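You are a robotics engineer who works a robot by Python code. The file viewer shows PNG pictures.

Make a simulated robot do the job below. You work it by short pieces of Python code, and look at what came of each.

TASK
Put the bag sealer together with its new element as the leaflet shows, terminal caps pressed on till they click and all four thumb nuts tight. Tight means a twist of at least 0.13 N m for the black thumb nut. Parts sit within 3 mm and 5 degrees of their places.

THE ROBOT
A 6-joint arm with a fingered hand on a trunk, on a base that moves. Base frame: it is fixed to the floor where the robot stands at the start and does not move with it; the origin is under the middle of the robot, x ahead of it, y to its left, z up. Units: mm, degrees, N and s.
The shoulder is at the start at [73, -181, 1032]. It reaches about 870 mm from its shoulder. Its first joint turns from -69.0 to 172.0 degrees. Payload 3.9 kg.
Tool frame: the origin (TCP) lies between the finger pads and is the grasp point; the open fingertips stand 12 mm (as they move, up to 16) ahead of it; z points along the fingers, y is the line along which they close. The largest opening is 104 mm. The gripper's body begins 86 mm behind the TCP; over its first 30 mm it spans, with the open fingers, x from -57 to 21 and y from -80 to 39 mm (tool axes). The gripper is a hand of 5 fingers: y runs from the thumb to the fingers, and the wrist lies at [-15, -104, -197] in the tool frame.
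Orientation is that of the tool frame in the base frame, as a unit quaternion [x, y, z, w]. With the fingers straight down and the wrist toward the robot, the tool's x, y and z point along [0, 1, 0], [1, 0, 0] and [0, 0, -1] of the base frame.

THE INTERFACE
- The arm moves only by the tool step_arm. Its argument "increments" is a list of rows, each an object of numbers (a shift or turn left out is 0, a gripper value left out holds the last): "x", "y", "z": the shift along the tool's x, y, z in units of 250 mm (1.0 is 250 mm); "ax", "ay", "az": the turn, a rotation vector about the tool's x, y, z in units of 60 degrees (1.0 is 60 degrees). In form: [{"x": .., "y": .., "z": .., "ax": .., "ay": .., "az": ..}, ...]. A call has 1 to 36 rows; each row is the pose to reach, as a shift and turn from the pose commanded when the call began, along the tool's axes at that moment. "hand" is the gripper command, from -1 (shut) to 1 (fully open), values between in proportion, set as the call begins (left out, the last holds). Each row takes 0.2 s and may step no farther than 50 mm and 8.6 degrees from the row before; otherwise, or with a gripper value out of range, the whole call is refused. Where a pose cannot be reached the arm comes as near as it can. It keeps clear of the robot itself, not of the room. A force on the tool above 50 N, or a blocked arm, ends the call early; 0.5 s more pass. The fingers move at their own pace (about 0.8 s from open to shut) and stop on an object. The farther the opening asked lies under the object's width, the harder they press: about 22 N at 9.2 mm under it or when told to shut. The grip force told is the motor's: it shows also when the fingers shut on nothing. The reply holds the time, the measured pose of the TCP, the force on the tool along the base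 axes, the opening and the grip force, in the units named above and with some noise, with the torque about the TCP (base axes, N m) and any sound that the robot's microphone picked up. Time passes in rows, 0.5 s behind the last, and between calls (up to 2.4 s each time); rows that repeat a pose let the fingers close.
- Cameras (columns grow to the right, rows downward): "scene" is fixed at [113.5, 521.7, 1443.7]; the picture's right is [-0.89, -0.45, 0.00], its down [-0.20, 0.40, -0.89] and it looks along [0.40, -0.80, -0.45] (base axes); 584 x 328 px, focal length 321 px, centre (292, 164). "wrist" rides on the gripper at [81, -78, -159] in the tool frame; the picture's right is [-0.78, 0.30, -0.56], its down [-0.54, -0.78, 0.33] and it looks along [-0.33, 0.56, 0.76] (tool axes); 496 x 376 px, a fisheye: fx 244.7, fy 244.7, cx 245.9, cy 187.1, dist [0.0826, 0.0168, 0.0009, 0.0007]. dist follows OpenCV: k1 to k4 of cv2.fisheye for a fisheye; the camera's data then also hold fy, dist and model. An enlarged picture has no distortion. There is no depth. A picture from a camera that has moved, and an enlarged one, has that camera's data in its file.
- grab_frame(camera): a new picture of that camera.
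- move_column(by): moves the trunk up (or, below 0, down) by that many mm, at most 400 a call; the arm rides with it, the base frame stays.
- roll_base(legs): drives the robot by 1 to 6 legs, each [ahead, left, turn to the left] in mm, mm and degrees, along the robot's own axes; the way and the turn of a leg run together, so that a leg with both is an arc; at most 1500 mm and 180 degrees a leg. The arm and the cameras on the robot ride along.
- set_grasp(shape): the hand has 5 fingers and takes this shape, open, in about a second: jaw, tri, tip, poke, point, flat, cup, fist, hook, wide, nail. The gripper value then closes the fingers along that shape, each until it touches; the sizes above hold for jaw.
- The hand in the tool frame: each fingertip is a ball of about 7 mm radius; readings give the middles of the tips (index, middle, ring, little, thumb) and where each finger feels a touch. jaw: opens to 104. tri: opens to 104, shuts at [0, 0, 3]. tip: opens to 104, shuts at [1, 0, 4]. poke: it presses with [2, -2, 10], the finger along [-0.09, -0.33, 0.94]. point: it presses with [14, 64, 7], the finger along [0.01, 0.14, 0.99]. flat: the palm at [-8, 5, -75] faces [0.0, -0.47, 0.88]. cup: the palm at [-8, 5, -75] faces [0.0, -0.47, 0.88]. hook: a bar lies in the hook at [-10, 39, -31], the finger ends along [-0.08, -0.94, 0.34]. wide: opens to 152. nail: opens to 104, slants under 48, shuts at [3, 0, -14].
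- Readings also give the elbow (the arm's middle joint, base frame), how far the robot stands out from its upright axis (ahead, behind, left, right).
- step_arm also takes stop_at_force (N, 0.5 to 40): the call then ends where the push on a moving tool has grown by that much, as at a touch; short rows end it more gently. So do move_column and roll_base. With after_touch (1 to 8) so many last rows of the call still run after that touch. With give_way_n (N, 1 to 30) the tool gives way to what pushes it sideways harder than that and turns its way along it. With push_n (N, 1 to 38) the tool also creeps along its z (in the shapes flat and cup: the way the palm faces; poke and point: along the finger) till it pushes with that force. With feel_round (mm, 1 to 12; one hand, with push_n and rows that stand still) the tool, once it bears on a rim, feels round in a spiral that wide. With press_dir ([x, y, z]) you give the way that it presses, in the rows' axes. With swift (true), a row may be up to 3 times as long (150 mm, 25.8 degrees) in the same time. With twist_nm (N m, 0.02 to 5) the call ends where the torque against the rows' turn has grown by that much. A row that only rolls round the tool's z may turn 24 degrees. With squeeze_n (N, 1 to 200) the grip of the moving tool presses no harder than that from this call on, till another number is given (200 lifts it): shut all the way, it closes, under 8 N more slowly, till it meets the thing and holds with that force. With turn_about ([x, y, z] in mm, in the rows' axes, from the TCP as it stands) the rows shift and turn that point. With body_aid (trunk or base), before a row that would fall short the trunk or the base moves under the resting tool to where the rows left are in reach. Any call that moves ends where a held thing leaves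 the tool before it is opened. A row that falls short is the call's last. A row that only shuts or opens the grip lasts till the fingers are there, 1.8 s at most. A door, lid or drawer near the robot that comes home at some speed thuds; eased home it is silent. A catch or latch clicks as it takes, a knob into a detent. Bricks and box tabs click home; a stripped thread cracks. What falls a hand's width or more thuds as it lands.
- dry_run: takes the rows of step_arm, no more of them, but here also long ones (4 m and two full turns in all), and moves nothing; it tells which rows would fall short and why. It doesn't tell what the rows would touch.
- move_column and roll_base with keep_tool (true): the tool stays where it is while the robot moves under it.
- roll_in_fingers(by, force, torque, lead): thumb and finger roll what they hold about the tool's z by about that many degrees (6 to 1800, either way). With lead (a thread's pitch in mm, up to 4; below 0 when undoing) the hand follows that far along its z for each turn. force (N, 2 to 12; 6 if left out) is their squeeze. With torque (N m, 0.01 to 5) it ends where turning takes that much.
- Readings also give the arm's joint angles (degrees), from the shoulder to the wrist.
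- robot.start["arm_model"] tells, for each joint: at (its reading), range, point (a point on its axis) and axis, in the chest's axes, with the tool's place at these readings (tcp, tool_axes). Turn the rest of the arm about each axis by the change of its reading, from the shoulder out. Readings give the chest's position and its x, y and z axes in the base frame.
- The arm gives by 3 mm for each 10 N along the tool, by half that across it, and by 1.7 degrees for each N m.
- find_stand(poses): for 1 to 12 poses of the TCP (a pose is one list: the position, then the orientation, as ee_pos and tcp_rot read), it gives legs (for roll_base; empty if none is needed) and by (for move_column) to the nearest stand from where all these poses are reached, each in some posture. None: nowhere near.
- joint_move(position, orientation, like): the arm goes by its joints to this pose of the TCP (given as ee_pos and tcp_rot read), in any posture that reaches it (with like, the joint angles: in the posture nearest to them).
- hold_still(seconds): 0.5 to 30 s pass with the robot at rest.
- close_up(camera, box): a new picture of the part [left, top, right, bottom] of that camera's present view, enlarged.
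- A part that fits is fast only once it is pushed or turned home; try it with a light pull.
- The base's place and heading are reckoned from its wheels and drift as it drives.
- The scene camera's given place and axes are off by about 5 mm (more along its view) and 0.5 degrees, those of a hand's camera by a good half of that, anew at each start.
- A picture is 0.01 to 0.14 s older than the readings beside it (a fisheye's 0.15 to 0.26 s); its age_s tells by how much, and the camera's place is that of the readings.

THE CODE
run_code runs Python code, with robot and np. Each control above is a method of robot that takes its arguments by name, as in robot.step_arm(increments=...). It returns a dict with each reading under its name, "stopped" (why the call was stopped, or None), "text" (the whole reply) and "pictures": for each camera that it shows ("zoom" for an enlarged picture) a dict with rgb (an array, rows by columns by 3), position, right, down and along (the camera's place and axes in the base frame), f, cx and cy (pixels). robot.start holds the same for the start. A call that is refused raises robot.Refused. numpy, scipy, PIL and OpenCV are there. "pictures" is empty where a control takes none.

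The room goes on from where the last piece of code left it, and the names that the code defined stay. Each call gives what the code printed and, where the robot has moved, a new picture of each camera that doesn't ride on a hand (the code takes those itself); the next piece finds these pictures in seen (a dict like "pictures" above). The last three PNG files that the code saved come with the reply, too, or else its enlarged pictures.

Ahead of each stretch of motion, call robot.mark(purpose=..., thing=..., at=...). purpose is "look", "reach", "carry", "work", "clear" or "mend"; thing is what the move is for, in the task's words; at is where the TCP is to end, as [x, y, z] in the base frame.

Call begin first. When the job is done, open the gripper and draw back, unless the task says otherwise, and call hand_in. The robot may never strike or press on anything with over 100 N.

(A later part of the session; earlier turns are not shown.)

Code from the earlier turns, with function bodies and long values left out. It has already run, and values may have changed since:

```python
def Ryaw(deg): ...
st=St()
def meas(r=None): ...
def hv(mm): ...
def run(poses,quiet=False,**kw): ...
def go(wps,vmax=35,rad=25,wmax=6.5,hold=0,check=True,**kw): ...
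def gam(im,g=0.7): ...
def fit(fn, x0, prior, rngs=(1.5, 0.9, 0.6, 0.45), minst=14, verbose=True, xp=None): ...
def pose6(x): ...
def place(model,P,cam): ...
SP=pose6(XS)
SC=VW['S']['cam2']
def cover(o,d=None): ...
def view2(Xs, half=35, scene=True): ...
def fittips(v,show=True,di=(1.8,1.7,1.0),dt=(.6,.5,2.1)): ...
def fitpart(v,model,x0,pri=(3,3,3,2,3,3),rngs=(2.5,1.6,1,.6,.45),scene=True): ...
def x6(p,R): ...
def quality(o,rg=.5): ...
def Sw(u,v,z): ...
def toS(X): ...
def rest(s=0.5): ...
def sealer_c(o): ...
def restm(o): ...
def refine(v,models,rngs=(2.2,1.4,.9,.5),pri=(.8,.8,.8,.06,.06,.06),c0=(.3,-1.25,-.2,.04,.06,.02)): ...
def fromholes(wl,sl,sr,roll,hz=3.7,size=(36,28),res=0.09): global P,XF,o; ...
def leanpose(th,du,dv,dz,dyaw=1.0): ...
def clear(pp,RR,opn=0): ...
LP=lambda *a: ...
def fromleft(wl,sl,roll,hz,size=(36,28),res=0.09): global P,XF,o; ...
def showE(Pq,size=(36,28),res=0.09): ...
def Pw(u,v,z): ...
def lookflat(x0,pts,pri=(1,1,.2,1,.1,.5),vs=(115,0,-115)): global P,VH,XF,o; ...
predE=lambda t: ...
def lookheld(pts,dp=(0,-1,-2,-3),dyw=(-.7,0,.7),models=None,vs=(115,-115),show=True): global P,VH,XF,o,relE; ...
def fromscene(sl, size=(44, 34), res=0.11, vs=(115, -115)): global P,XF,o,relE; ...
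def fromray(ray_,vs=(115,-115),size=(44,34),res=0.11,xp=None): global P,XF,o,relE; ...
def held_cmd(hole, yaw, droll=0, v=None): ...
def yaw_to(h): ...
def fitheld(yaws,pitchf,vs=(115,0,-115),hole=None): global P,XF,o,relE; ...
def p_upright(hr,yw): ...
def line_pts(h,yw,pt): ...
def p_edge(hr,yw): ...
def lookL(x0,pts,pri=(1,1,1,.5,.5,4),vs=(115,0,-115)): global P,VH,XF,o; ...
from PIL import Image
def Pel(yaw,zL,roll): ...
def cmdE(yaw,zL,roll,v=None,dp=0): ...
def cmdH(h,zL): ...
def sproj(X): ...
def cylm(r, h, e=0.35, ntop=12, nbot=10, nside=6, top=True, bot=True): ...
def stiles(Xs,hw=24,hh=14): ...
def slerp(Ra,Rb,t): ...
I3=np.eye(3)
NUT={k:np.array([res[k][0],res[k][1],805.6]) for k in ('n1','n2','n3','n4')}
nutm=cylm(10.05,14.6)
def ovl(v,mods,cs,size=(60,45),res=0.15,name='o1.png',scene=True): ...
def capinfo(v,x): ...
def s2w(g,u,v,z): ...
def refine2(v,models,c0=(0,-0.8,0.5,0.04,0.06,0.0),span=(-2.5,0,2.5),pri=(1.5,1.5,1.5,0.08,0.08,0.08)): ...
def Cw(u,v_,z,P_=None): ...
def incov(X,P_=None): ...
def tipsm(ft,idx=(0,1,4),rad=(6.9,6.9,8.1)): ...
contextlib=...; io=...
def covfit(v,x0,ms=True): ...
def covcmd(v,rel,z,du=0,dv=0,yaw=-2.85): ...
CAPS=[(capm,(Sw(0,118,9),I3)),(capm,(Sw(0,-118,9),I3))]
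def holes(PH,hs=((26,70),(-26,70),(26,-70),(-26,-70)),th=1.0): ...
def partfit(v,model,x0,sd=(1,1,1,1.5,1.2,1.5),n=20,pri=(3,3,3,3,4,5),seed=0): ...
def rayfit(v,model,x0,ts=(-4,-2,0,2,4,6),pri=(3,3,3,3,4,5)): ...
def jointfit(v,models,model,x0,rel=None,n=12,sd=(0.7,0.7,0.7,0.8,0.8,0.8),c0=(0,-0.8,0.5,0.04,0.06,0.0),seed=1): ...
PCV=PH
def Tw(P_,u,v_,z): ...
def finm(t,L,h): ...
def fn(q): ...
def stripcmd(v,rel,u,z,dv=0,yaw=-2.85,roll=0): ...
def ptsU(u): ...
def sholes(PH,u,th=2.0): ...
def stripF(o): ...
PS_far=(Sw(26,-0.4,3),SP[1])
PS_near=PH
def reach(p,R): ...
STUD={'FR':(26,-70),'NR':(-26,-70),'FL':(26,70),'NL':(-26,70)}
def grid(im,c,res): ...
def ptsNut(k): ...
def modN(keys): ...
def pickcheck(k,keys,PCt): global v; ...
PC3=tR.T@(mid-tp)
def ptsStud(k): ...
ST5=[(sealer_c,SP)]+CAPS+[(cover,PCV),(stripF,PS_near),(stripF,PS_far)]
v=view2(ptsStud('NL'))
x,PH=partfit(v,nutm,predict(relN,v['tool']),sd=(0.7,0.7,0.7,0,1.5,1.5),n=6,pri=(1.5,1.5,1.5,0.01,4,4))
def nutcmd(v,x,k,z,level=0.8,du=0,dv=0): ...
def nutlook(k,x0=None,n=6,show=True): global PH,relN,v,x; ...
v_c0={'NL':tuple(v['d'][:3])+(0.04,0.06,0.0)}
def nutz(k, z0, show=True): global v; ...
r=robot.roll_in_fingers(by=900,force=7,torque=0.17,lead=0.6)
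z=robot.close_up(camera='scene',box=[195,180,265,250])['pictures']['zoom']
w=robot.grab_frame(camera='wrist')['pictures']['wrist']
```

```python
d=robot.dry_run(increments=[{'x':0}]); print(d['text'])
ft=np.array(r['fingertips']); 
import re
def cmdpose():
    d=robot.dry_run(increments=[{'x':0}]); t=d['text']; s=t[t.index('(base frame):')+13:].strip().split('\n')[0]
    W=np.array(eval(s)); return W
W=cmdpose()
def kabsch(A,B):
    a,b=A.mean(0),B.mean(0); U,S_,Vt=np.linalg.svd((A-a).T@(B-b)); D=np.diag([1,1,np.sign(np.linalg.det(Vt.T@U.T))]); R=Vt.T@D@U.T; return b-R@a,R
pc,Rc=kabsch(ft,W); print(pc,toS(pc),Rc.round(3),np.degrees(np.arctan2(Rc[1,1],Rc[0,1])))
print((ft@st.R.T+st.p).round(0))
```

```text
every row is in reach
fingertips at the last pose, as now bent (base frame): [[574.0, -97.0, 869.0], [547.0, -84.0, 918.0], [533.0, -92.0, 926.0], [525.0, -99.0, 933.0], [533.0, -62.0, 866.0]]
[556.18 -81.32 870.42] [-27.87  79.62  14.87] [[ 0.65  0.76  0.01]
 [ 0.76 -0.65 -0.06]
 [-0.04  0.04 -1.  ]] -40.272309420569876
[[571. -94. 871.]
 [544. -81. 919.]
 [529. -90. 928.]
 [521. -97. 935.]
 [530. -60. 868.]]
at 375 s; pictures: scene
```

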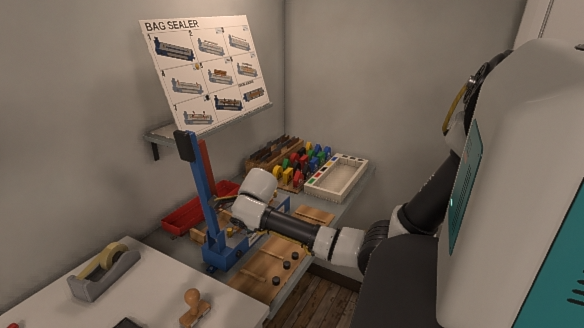

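```python
pm,Rm=st.p.copy(),st.R.copy()
st.p,st.R=pc.copy(),Rc.copy()
Ra=Ryaw(-36); Rb=Ryaw(72)
ctr=Sw(-26,70,23.5)-np.array([1.5,-0.5,0])
robot.mark(purpose='mend',thing='thumb nut 1',at=ctr.round(0).tolist())
ps=[(pm+np.array([0,0,2.]),Rm),(pm+np.array([0,0,6.]),Rm),((pm+ctr)/2+np.array([0,0,4.]),slerp(Rm,Ra,0.7)),(ctr,Ra)]
ps+=[(ctr,Ryaw(y)) for y in np.linspace(-36,72,14)[1:]]+[(ctr,Rb)]*3
r=run(ps)
print(np.array(r['fingertips'])[[0,4]])
xn=nutz('NL',3.3)
```

```text
t 379.8 pos [556.0, -89.6, 878.6] F [0.0, 0.2, -0.1] T [0.04, 0.04, -0.03] w 44.8 g 0.0 stop None
    ['mean force: [-0.28, -0.05, -0.25]', "joints allow a turn about the tool's z of: [210.0, -30.0]"]
[[ -0.2  29.    4.4]
 [ -0.2 -30.2   2.7]]
cam [202, 200, 192, 187, 180] [ 4.8   0.88  0.18  0.03 -0.73  0.07] tool [556.76 -90.97 880.38] meas [556.  -89.6 878.6] cmd [556.03 -90.52 879.06]
[51, 51, 51] nut bottom rel. stud [-0.06 -0.06  2.69] tilt [ 0.2 -0.2] TCP rel. stud [-0.77  0.01 24.82] tool tilt [ 0.8 -0.2]
at 380 s; pictures: scene, o1.png
```

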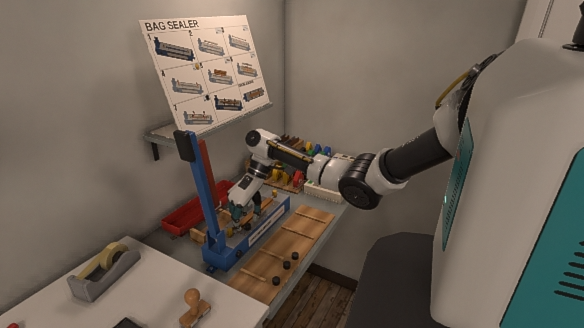

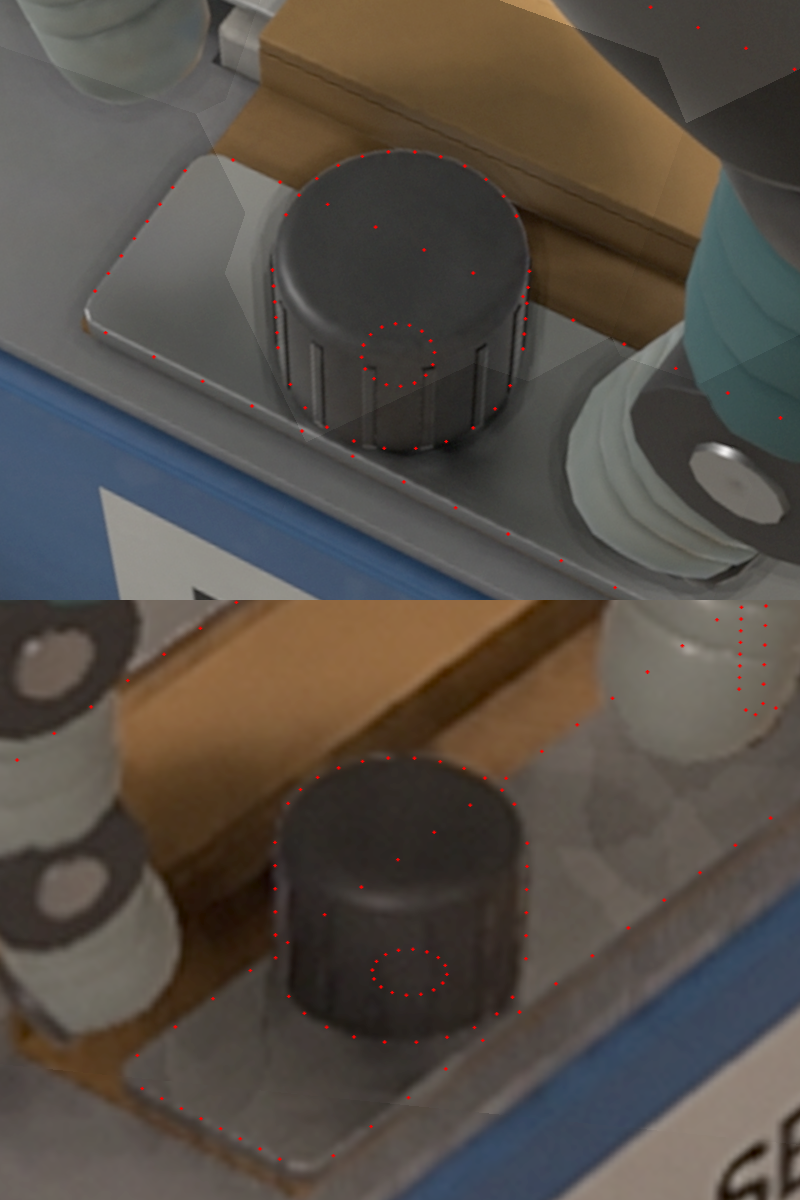

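```python
NUTON={'NL':(Sw(-26,70,2.8),I3)}
Rg=Ryaw(56)
hov=NUT['n2']+np.array([0,0,11.3+18])-Rg@PC3-np.array([1.2,-1.8,0])
wps=[(st.p+np.array([-3,1,14]),st.R),(np.array([470,-30,888.]),slerp(st.R,Rg,0.8)),(hov+np.array([3,-2,18]),Rg),(hov,Rg)]
robot.mark(purpose='reach',thing='thumb nut 2',at=(hov-np.array([0,0,18])).round(0).tolist())
go(wps,vmax=30,rad=20,hold=4,hand=hv(26),squeeze_n=6)
print(np.array(st.r['fingertips'])[[0,4]])
def ptsNut(k): return [NUT[j]+[0,0,7] for j in NUT]+[NUT[k]+[14,14,30],NUT[k]+[-14,-14,30],Sw(-40,140,0),Sw(-40,100,0),Sw(0,118,15),Sw(-30,60,0)]
v=view2(ptsNut('n2'))
refine2(v,modN(['n2','n3','n4']),span=(-3,0,3))
x,oo=fitpart(v,nutm,np.r_[NUT['n2'],0,0,0],pri=(2,2,0.5,0.01,0.1,0.1))
ovl(v,modN(['n2','n3','n4']),[NUT['n2']+[0,0,18],NUT['n3']+[0,-20,7]],size=(80,65),res=0.16)
tt=fittips(v)
```

```text
t 383.3 pos [408.0, 7.6, 839.6] F [-0.2, 0.2, -0.5] T [0.02, 0.01, -0.04] w 22.7 g 0.1 stop None
    ['mean force: [0.0, 0.02, 0.08]', "joints allow a turn about the tool's z of: [40.0, -60.0]"]
[[  0.4  19.9   2.7]
 [  0.2 -21.5   3.3]]
cam [85, 84, 83, 58, 55] [-1.37  1.21  1.    0.02  0.42 -0.13] tool [409.37   6.21 837.96] meas [408.    7.6 839.6] cmd [410.48   6.41 838.48]
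fit [(32, 34, 0.1), (34, 34, 0.09)]
part [411.14   5.34 805.49   0.     0.01  -0.  ] sd [0.06 0.04 0.07 0.01 0.06 0.06]
tip [420.94  24.06 833.58] pred [419.54  25.42 834.39]
tip [397.74 -10.48 835.2 ] pred [397.16 -10.84 832.4 ]
at 383 s; pictures: scene, o1.png, o2.png
```

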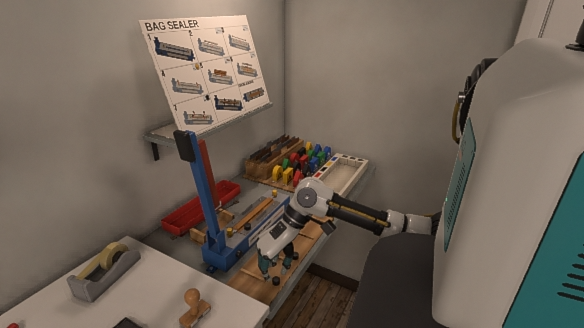

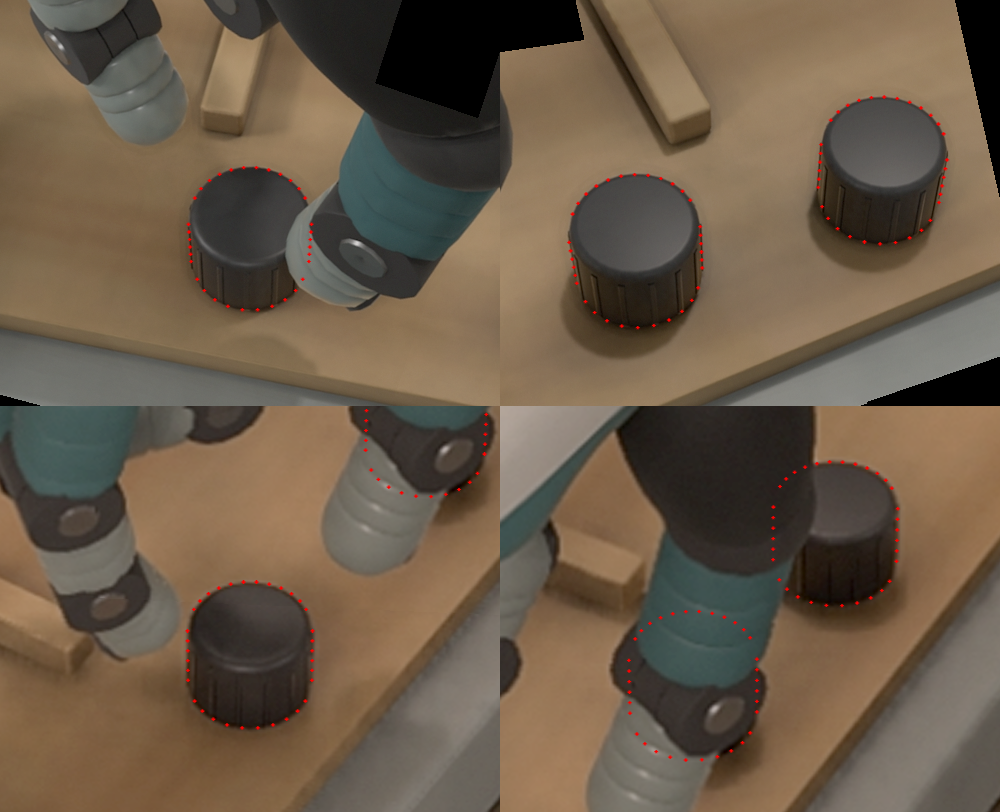

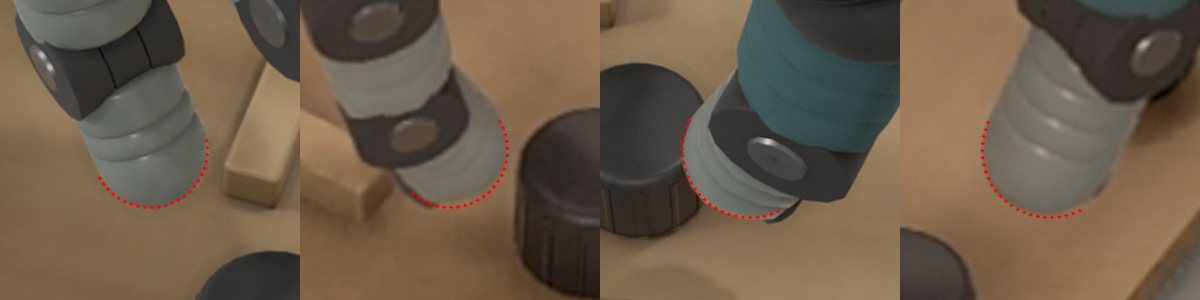

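```python
def pick(k,keys,tt,bias=(0,0,0.2)):
    global PC3,x,PH
    mid=(tt[0]+tt[1])/2; tp,tR=v['tool']; PCk=tR.T@(mid-tp); print('pinch centre in tool',PCk.round(2))
    d=NUT[k]+np.array([0,0,11.2])-mid+np.array(bias)
    go([(st.p+np.r_[d[:2],-8],st.R),(st.p+d,st.R)],vmax=8,rad=4,hold=3,stop_at_force=3)
    e,et=pickcheck(k,keys,PCk)
    ok=abs(et[0])<1.3 and abs(et[1])<2.0 and abs(et[2])<1.4 and not st.r['stopped']
    print('ok',ok)
    if ok:
        run([(st.p+e*0.7,st.R)]*7,hand=-1,squeeze_n=6)
        print(np.array(st.r['fingertips'])[[0,4]])
    return ok,e
ok,e=pick('n2',['n2','n3','n4'],tt)
v=view2(ptsNut('n2')); refine2(v,modN(['n2','n3','n4']),span=(-3,0,3))
x,oo=fitpart(v,nutm,np.r_[NUT['n2'],0,0,0],pri=(1.5,1.5,1,0.01,3,3)); capinfo(v,x)
ovl(v,[(nutm,pose6(x))],[NUT['n2']+[0,0,10]],size=(60,45),res=0.11)
```

```text
pinch centre in tool [0.39 0.44 3.57]
t 385.0 pos [410.2, 5.2, 820.5] F [-0.6, 0.2, 0.5] T [0.01, 0.03, 0.03] w 22.7 g 0.0 stop None
    ['mean force: [0.04, -0.37, -0.13]', "joints allow a turn about the tool's z of: [40.0, -60.0]"]
cam [84, 82, 77, 53, 49] [ 1.44  0.58  1.27  0.03  0.25 -0.12] tool [413.66   5.27 819.82] meas [410.2   5.2 820.5] cmd [412.3    4.89 821.09]
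mid [413.62   5.85 816.25] err world [-2.46 -0.58  0.55] err tool [ 1.72 -1.85 -0.58]
ok False
cam [83, 83, 74, 53, 47] [ 1.45  0.52  1.28  0.01  0.25 -0.11] tool [413.67   5.26 819.83] meas [410.2   5.2 820.5] cmd [412.3    4.89 821.09]
fit [(32, 34, 0.07), (32, 34, 0.06)]
part [411.22   5.35 805.44   0.     0.1   -0.23] sd [0.13 0.08 0.06 0.01 0.64 1.02]
part in tool [ 2.21 -1.36 14.36] axis [-0.01  0.   -1.  ] | sealer [-177.27  158.99  -49.39] axis world [-0. -0.  1.]
at 385 s; pictures: scene, o1.png
```

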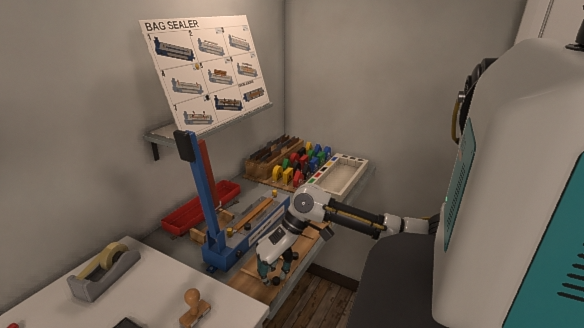

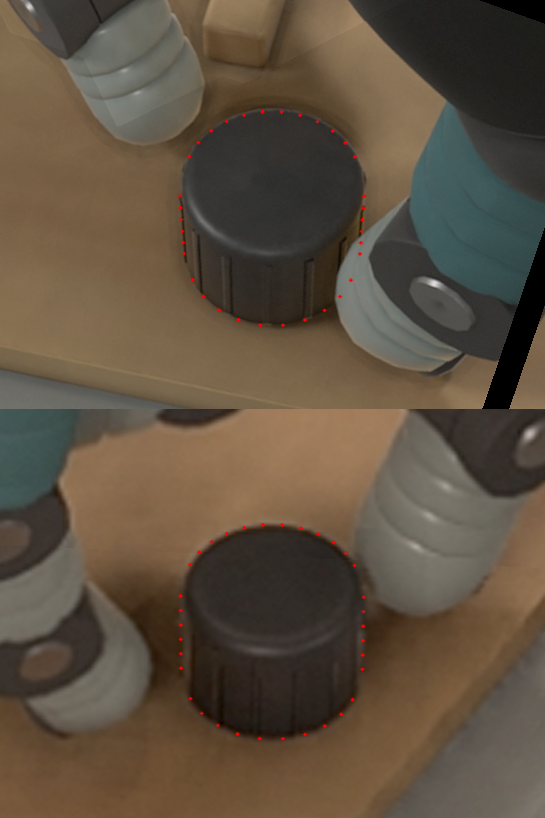

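```python
run([(st.p+e*0.9,st.R)]*2,quiet=True)
run([(st.p,st.R)]*7,hand=-1,squeeze_n=6)
print(np.array(st.r['fingertips'])[[0,4]])
v=view2(ptsNut('n2')); refine2(v,modN(['n3','n4']),span=(-3,0,3))
x,oo=fitpart(v,nutm,np.r_[NUT['n2'],0,0,0],pri=(1.5,1.5,1,0.01,3,3)); capinfo(v,x)
ovl(v,[(nutm,pose6(x))],[NUT['n2']+[0,0,10]],size=(60,45),res=0.11)
```

```text
t 387.7 pos [410.6, 4.7, 821.6] F [-0.2, -0.3, -0.2] T [0.02, 0.01, -0.01] w 13.9 g 5.7 stop None
    ['mean force: [0.09, 0.15, 0.0]', 'touch: [[0.2, 8.6, 3.0], -, -, -, [0.8, -10.3, 3.2]]', "joints allow a turn about the tool's z of: [50.0, -60.0]"]
[[ -0.2  13.7   3.6]
 [ -0.2 -15.9   3.2]]
cam [58, 57, 57, 57, 56] [ 1.24  1.08  1.07 -0.    0.37  0.01] tool [411.44   4.41 820.8 ] meas [410.6   4.7 821.6] cmd [410.08   4.37 821.59]
fit [(27, 34, 0.24), (30, 34, 0.07)]
part [410.98   5.65 806.57   0.     0.76  -0.88] sd [0.16 0.1  0.08 0.01 0.7  1.17]
part in tool [ 1.22  0.67 14.22] axis [-0.01 -0.01 -1.  ] | sealer [-177.52  159.27  -48.25] axis world [-0.01 -0.01  1.  ]
at 388 s; pictures: scene, o1.png
```

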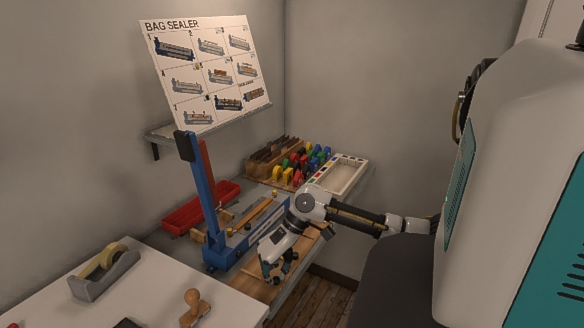

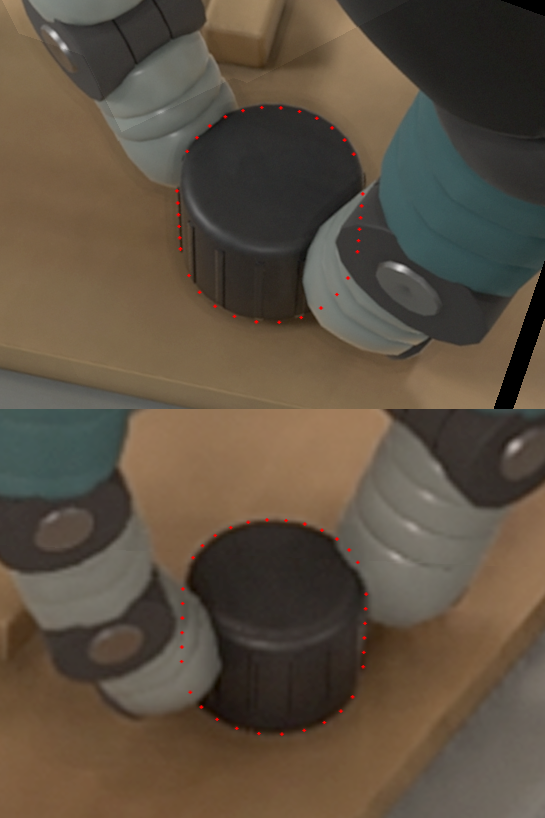

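```python
nutT=np.array([0.9,0.7,13.8]); relN=(nutT,np.array([[0,1,0],[1,0,0],[0,0,-1.]]))
Rg=Ryaw(55)
hov=Sw(26,70,15.5)-Rg@nutT-np.array([1.3,-1.5,0.3])
wps=[(st.p+np.array([2,-3,45]),st.R),(np.array([500,-78,905.]),Rg),(hov+np.array([-4,0,16]),Rg),(hov,Rg)]
robot.mark(purpose='carry',thing='thumb nut 2',at=(hov-np.array([0,0,10])).round(0).tolist())
go(wps,vmax=28,rad=16,hold=4)
ST5=ST5+[(nutm,NUTON['NL'])]
v_c0['FL']=(1.5,1.0,1.0,0.04,0.06,0)
e=nutlook('FL')
```

```text
t 391.9 pos [606.2, -94.2, 885.4] F [0.4, -0.5, -0.5] T [0.03, 0.01, 0.04] w 14.3 g 5.5 stop None
    ['mean force: [0.1, -0.18, 0.12]', 'touch: [[-0.2, 9.7, 3.0], -, -, -, [-0.2, -10.0, 2.4]]', "joints allow a turn about the tool's z of: [160.0, -10.0]"]
cam [282, 250, 245, 239, 230] [ 3.29 -1.42  1.56  0.01  0.02  0.05] tool [609.35 -93.   885.72] meas [606.2 -94.2 885.4] cmd [608.54 -93.2  884.81]
q [35, 35, 35, 35, 35, 34] x [608.19 -92.16 871.89  55.22   0.24   0.31] in tool [ 1.48  0.02 13.83] rot [ 0.36  0.46 -0.  ]
nut bottom rel. stud [-1.38  1.38 16.09] tilt [0.6 0.1] TCP rel. stud [-0.12  0.6  29.91] tool tilt [0.1 0.1]
at 392 s; pictures: scene, o1.png
```

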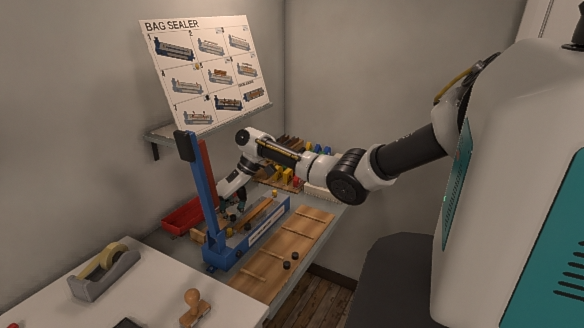

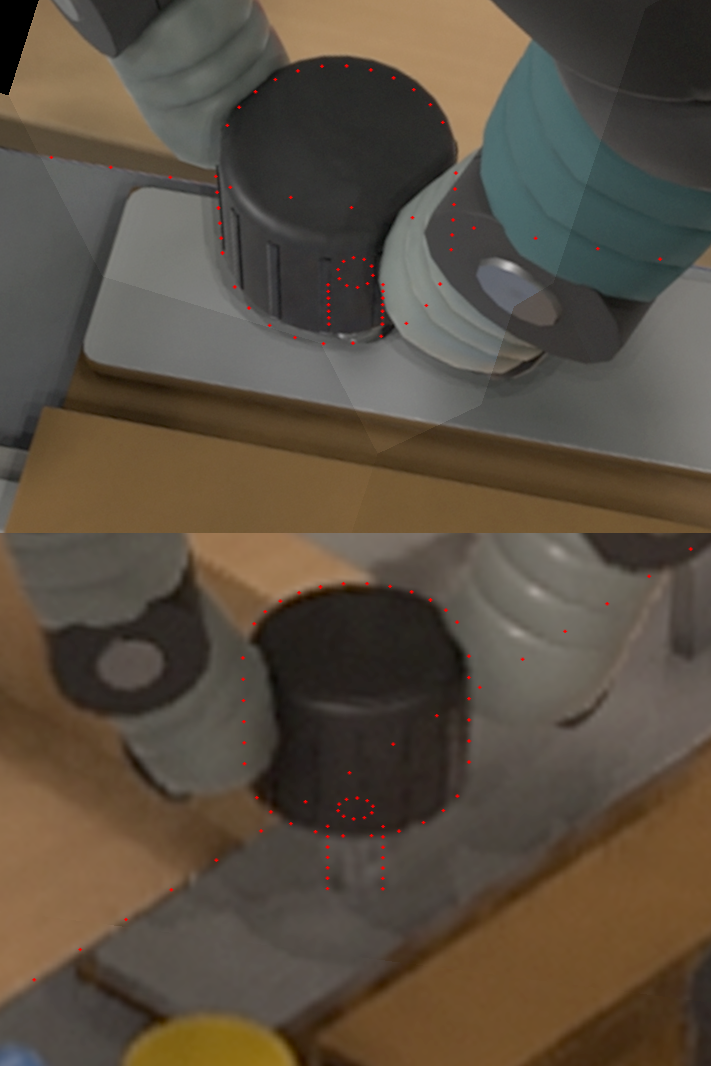

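```python
def scenefit(v,model,P_,pri=(1,1,0.05,0.5,0.02,0.02)):
    x0=np.array(x6(*P_))
    def fn(q):
        X,T=place(model,pose6(q),SC); return [(v['st'],SC,X,T)]
    best=[]
    for du in (-0.6,0,0.6,1.2):
        q=fit(fn,x0+np.array([du,0,0,0,0,0]),pri,rngs=(1.3,0.9,0.6,0.45),verbose=False,xp=x0,minst=8); best.append((quality(fn(q)),q))
    best.sort(key=lambda t:-t[0]); q=best[0][1]; print([round(b[0]) for b in best],toS(q[:3]).round(2),round(q[3]+2.85,2)); return pose6(q)
vs={'st':stiles([Sw(a,b,3) for a in (-26,26) for b in (-90,-45,0,45,90)],48,27)}
PCV=scenefit(vs,cover,PCV); PS_far=scenefit(vs,stripF,(Sw(26,-0.4,2.9),SP[1])); PS_near=scenefit(vs,stripF,PS_near)
def mkST5():
    global ST5
    ST5=[(sealer_c,SP)]+CAPS+[(cover,PCV),(stripF,PS_near),(stripF,PS_far)]+[(nutm,P_) for P_ in NUTON.values()]
mkST5()
v_c0['FL']=(2.3,-0.5,1.0,0.04,0.06,0)
e=nutlook('FL',show=False)
ovl(v,[(nutm,PH)]+ST5,[Sw(26,70,12),Sw(-12,85,8)],size=(64,48),res=0.1)
```

```text
[106, 106, 106, 104] [ 0.44 -0.53  1.  ] -0.16
[107, 107, 107, 107] [26.64 -0.85  2.9 ] 0.01
[101, 100, 100, 100] [-26.87   0.14   2.97] -0.01
cam [339, 320, 320, 319, 319] [ 3.58 -2.02  0.99 -0.14 -0.04 -0.05] tool [609.07 -93.09 886.34] meas [606.2 -94.2 885.4] cmd [608.54 -93.2  884.81]
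q [34, 34, 34, 34, 33, 33] x [608.19 -92.22 871.85  55.23   0.21   0.63] in tool [ 1.28  0.24 14.48] rot [ 0.51  0.48 -0.  ]
nut bottom rel. stud [-1.38  1.32 16.05] tilt [0.8 0.4] TCP rel. stud [-0.39  0.5  30.53] tool tilt [0.1 0.2]
at 392 s; pictures: o1.png
```

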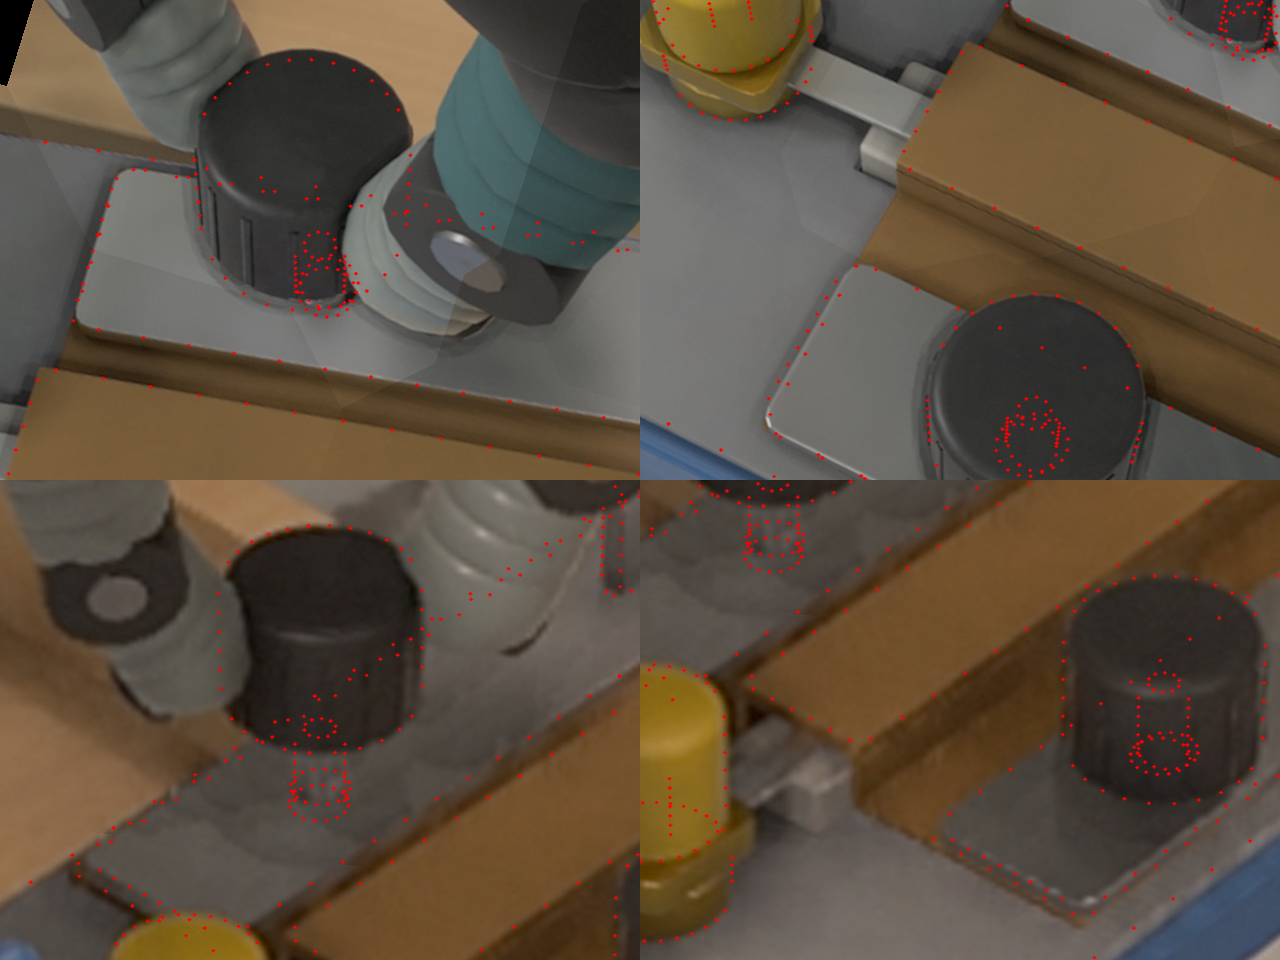

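```python
rest(0.5)
e=nutlook('FL')
```

```text
t 392.4 pos [606.5, -94.3, 885.6] F [0.6, -0.1, -0.3] T [0.04, -0.01, -0.01] w 14.3 g 6.1 stop None
    ['mean force: [0.26, 0.37, 0.01]', 'touch: [[0.6, 9.5, 3.3], -, -, -, [-0.4, -9.1, 2.0]]']
cam [316, 316, 315, 237, 209] [ 1.78 -1.89  0.97 -0.17  0.03 -0.  ] tool [608.01 -93.13 885.63] meas [606.5 -94.3 885.6] cmd [608.54 -93.2  884.81]
q [47, 46, 46, 45, 45, 45] x [607.86 -92.12 872.14  55.16   0.23  -0.27] in tool [ 0.77  0.76 13.49] rot [-0.35  0.56 -0.  ]
nut bottom rel. stud [-1.71  1.4  16.34] tilt [ 0.3 -0.4] TCP rel. stud [-1.45  0.41 29.83] tool tilt [0.  0.2]
at 392 s; pictures: scene, o1.png
```

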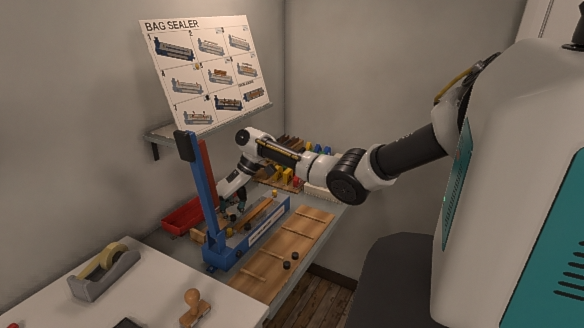

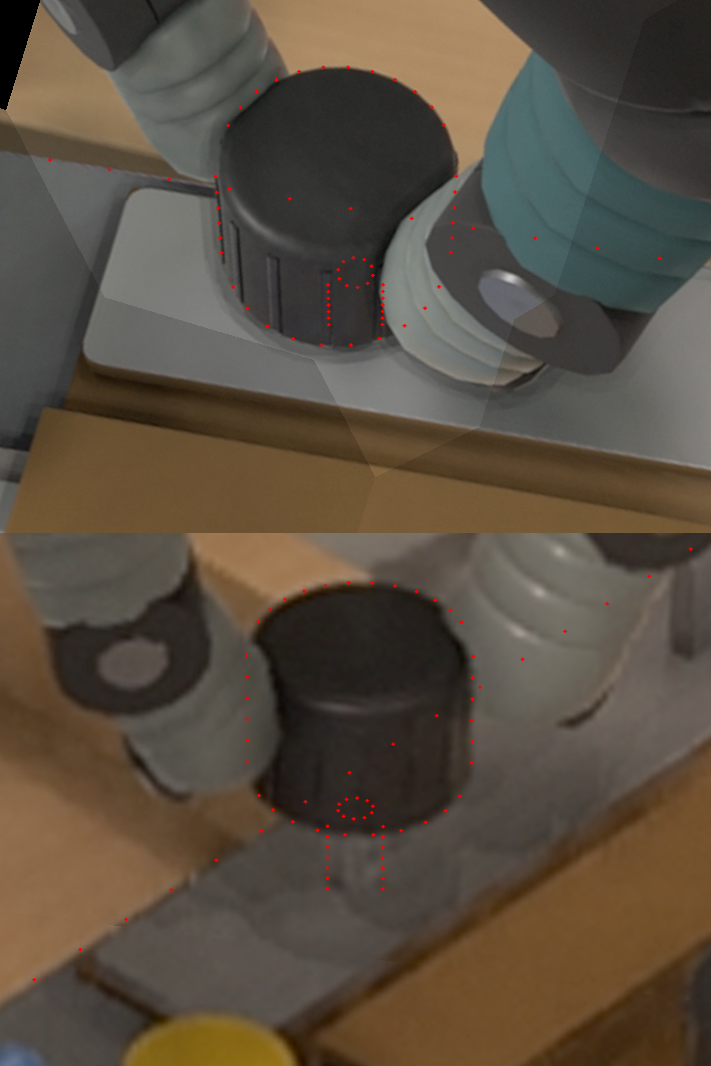

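```python
d=SP[1]@np.array([1.4,-1.2,0]); p0=st.p.copy()
r=run([(p0+d*min(1,k/2)+np.array([0,0,-k]),st.R) for k in (1,2,3,4.2,5.5,7,8.5,10,11,12,12)],stop_at_force=2.5)
rest(0.5)
e=nutlook('FL')
```

```text
t 395.1 pos [609.8, -95.4, 874.4] F [-0.4, 0.2, 0.7] T [0.01, -0.02, 0.0] w 12.0 g 5.7 stop None
    ['touch: [[1.1, 9.0, 3.2], -, -, -, [1.2, -9.3, 2.3]]', "joints allow a turn about the tool's z of: [160.0, -10.0]"]
t 395.6 pos [609.8, -95.5, 874.4] F [-0.7, 0.5, 0.9] T [-0.01, -0.04, 0.02] w 12.1 g 5.8 stop None
    ['mean force: [-0.02, 1.11, 1.2]', 'touch: [[1.9, 9.3, 3.0], -, -, -, [0.5, -10.1, 2.3]]']
cam [293, 293, 292, 275, 265] [ 1.39 -0.46  0.46 -0.18  0.06 -0.  ] tool [610.94 -95.3  874.07] meas [609.8 -95.5 874.4] cmd [609.88 -94.47 872.81]
q [48, 48, 47, 47, 47, 47] x [609.29 -93.79 861.57  55.13  -0.02   1.32] in tool [ 2.28  0.3  12.49] rot [ 1.3   0.28 -0.  ]
code187:14: RuntimeWarning: invalid value encountered in arcsin
  print('nut bottom rel. stud',e.round(2),'tilt',np.degrees(np.arcsin(SP[1].T@PH[1][:,2])[:2]).round(1),'TCP rel. stud',(toS(tp)-np.array([a,b,0])).round(2),'tool tilt',np.degrees(np.arcsin(SP[1].T@-tR[:,2])[:2]).round(1))
nut bottom rel. stud [-0.25 -0.18  5.76] tilt [1.  1.1] TCP rel. stud [ 1.53 -1.62 18.26] tool tilt [0.  0.2]
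at 396 s; pictures: scene, o1.png
```

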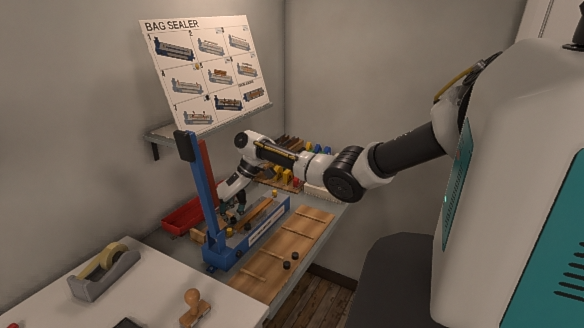

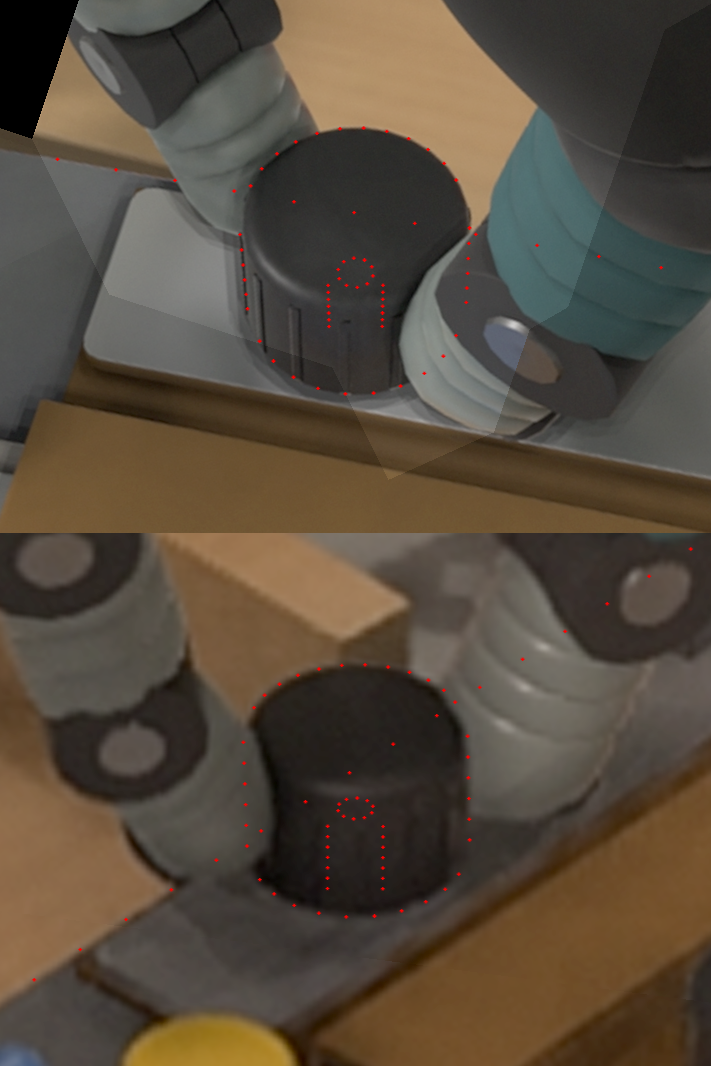

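```python
robot.mark(purpose='work',thing='thumb nut 2',at=Sw(26,70,17).round(0).tolist())
run([(st.p+SP[1]@np.array([-1.0,0.7,0]),st.R)],quiet=True)
r=robot.roll_in_fingers(by=720,force=6,lead=0.6); st.r=r
print(r['text'][:330], r['text'][-120:])
st.p=st.p+st.R[:,2]*0.6*r['fingers rolled']/360
xn=nutz('FL',3.6)
```

```text
time_s: 428.0
ee_pos: [609.5, -94.3, 873.2]
tcp_rot: [0.299, 0.954, -0.001, 0.002]
wrist_force: [0.2, 0.2, -0.1]
torque: [0.03, 0.04, -0.02]
width: 21.6
gripper_force: 0.1
shape: tip
fingertips: [[5.6, 18.0, 4.8], [-7.7, -1.3, -51.1], [-24.8, -5.0, -59.3], [-37.7, -7.0, -65.2], [-4.5, -19.8, 2.6]]
joint angles: [39.0, 21.2, 0.0, st axes: [[0.9982, 0.0601, -0.0028], [-0.0601, 0.9982, 0.0031], [0.003, -0.0029, 1.0]]
fingers rolled: 719.0
strokes: 16
cam [292, 291, 291, 290, 289] [ 1.86 -0.67  0.33 -0.15  0.06 -0.07] tool [609.95 -94.23 873.75] meas [609.5 -94.3 873.2] cmd [608.92 -93.72 871.61]
[49, 49, 49] nut bottom rel. stud [-0.07 -0.04  3.6 ] tilt [ 0.2 -0.1] TCP rel. stud [ 0.49 -0.59 17.94] tool tilt [-0.   0.3]
at 428 s; pictures: scene, o1.png
```

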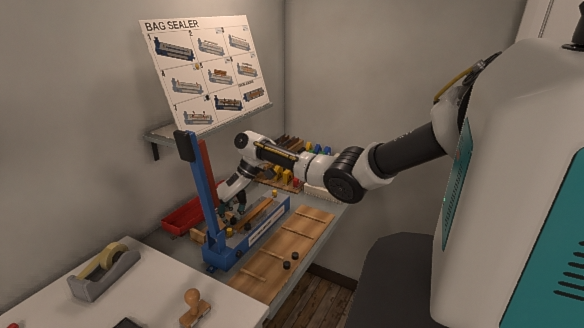

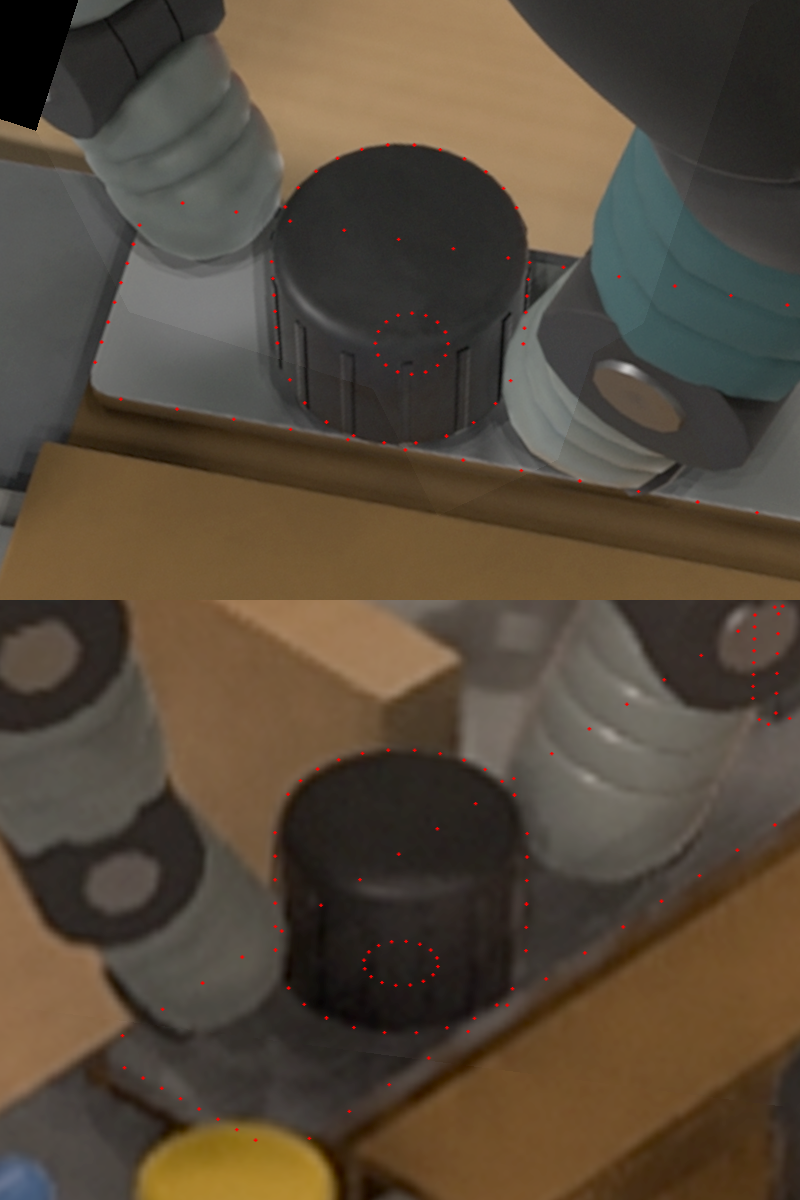

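```python
r=robot.roll_in_fingers(by=360,force=10,lead=1.0); st.r=r
print(r['text'][:330], r['text'][-200:])
st.p=st.p+st.R[:,2]*1.0*r['fingers rolled']/360
xn=nutz('FL',2.9)
```

```text
time_s: 448.5
ee_pos: [609.0, -94.4, 871.8]
tcp_rot: [0.299, 0.954, 0.0, 0.001]
wrist_force: [-1.0, -0.6, 0.1]
mean force: [-0.31, -1.14, -0.16]
torque: [0.03, 0.01, -0.01]
width: 21.7
gripper_force: 0.0
shape: tip
fingertips: [[4.4, 18.5, 3.9], [-9.1, -3.4, -50.3], [-24.3, -7.1, -57.1], [-35.7, -7.1, -64.9], [-4.5, -19.8, 2.6]] 04.2, 1336.4]
chest axes: [[0.9982, 0.06, -0.0029], [-0.06, 0.9982, 0.0031], [0.0031, -0.0029, 1.0]]
fingers rolled: 351.0
strokes: 9
stopped: it turns too hard, or the strokes slip, at about 0.09 N m
cam [308, 306, 272, 268, 268] [ 2.13 -2.08  0.29 -0.41  0.04 -0.06] tool [609.72 -95.11 872.87] meas [609.  -94.4 871.8] cmd [608.92 -93.72 870.64]
[52, 52, 52] nut bottom rel. stud [ 0.01 -0.06  2.78] tilt [ 1.1 -0.5] TCP rel. stud [ 0.3  -1.49 17.06] tool tilt [0.1 0.4]
at 449 s; pictures: scene, o1.png
```

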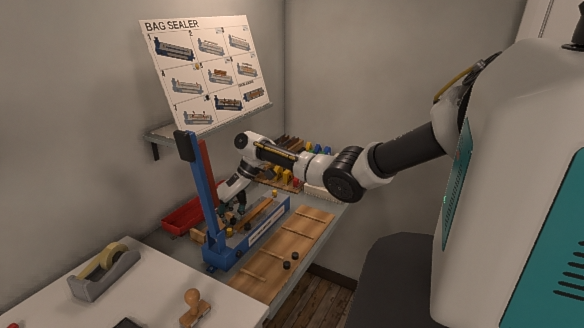

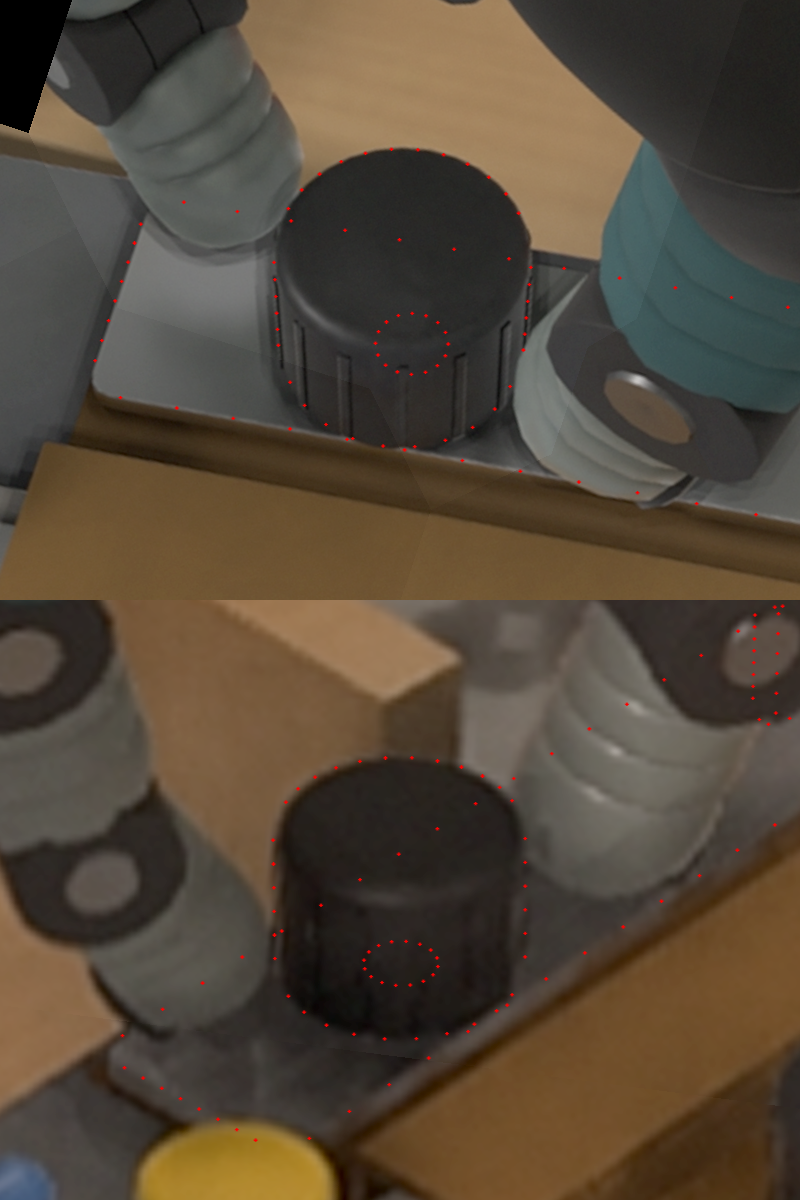

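```python
NUTON['FL']=(Sw(26,70,2.8),I3); mkST5()
robot.mark(purpose='clear',thing='thumb nut 2',at=(st.p+np.array([0,0,24])).round(0).tolist())
Rg=Ryaw(53)
hov=NUT['n3']+np.array([0,0,11.3+18])-Rg@PC3-np.array([0.5,0,0])
wps=[(st.p+np.array([0,0,26]),st.R),(np.array([480,-68,895.]),Rg),(hov+np.array([3,0,20]),Rg),(hov,Rg)]
robot.mark(purpose='reach',thing='thumb nut 3',at=(hov-np.array([0,0,18])).round(0).tolist())
go(wps,vmax=30,rad=16,hold=5,hand=hv(26),squeeze_n=6)
print(np.array(st.r['fingertips'])[[0,4]])
def ptsNut(k): return [NUT[j]+[0,0,7] for j in ('n3','n4','n3','n4')]+[NUT[k]+[14,14,30],NUT[k]+[-14,-14,30],Sw(-40,140,0),Sw(-40,100,0),Sw(0,118,15),Sw(-30,60,0),Sw(-38,20,0),Sw(-38,-30,0)]
v=view2(ptsNut('n3'))
refine2(v,modN(['n3','n4']),span=(-3,0,3))
x,oo=fitpart(v,nutm,np.r_[NUT['n3'],0,0,0],pri=(2,2,0.5,0.01,0.1,0.1))
ovl(v,modN(['n3','n4']),[NUT['n3']+[0,0,18],NUT['n4']+[0,0,7]],size=(80,65),res=0.16)
tt=fittips(v)
```

```text
t 452.7 pos [410.2, -55.6, 838.8] F [0.2, -1.2, -1.1] T [0.01, -0.03, 0.02] w 24.2 g 0.1 stop None
    ['mean force: [-0.1, 0.01, -0.09]', "joints allow a turn about the tool's z of: [80.0, -60.0]"]
[[ -0.6  19.3   3.7]
 [  0.1 -21.    3.9]]
cam [58, 58, 55, 50, 38] [ 1.71 -0.8   0.86  0.03  0.08  0.01] tool [412.   -56.01 837.98] meas [410.2 -55.6 838.8] cmd [411.95 -55.9  838.48]
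fit [(33, 34, 0.08), (34, 34, 0.03)]
part [411.95 -55.24 805.6   -0.    -0.01  -0.  ] sd [0.04 0.05 0.06 0.01 0.06 0.06]
tip [423.64 -38.72 834.5 ] pred [423.59 -38.43 833.39]
tip [399.05 -72.1  834.53] pred [399.28 -72.05 831.85]
at 453 s; pictures: scene, o1.png, o2.png
```

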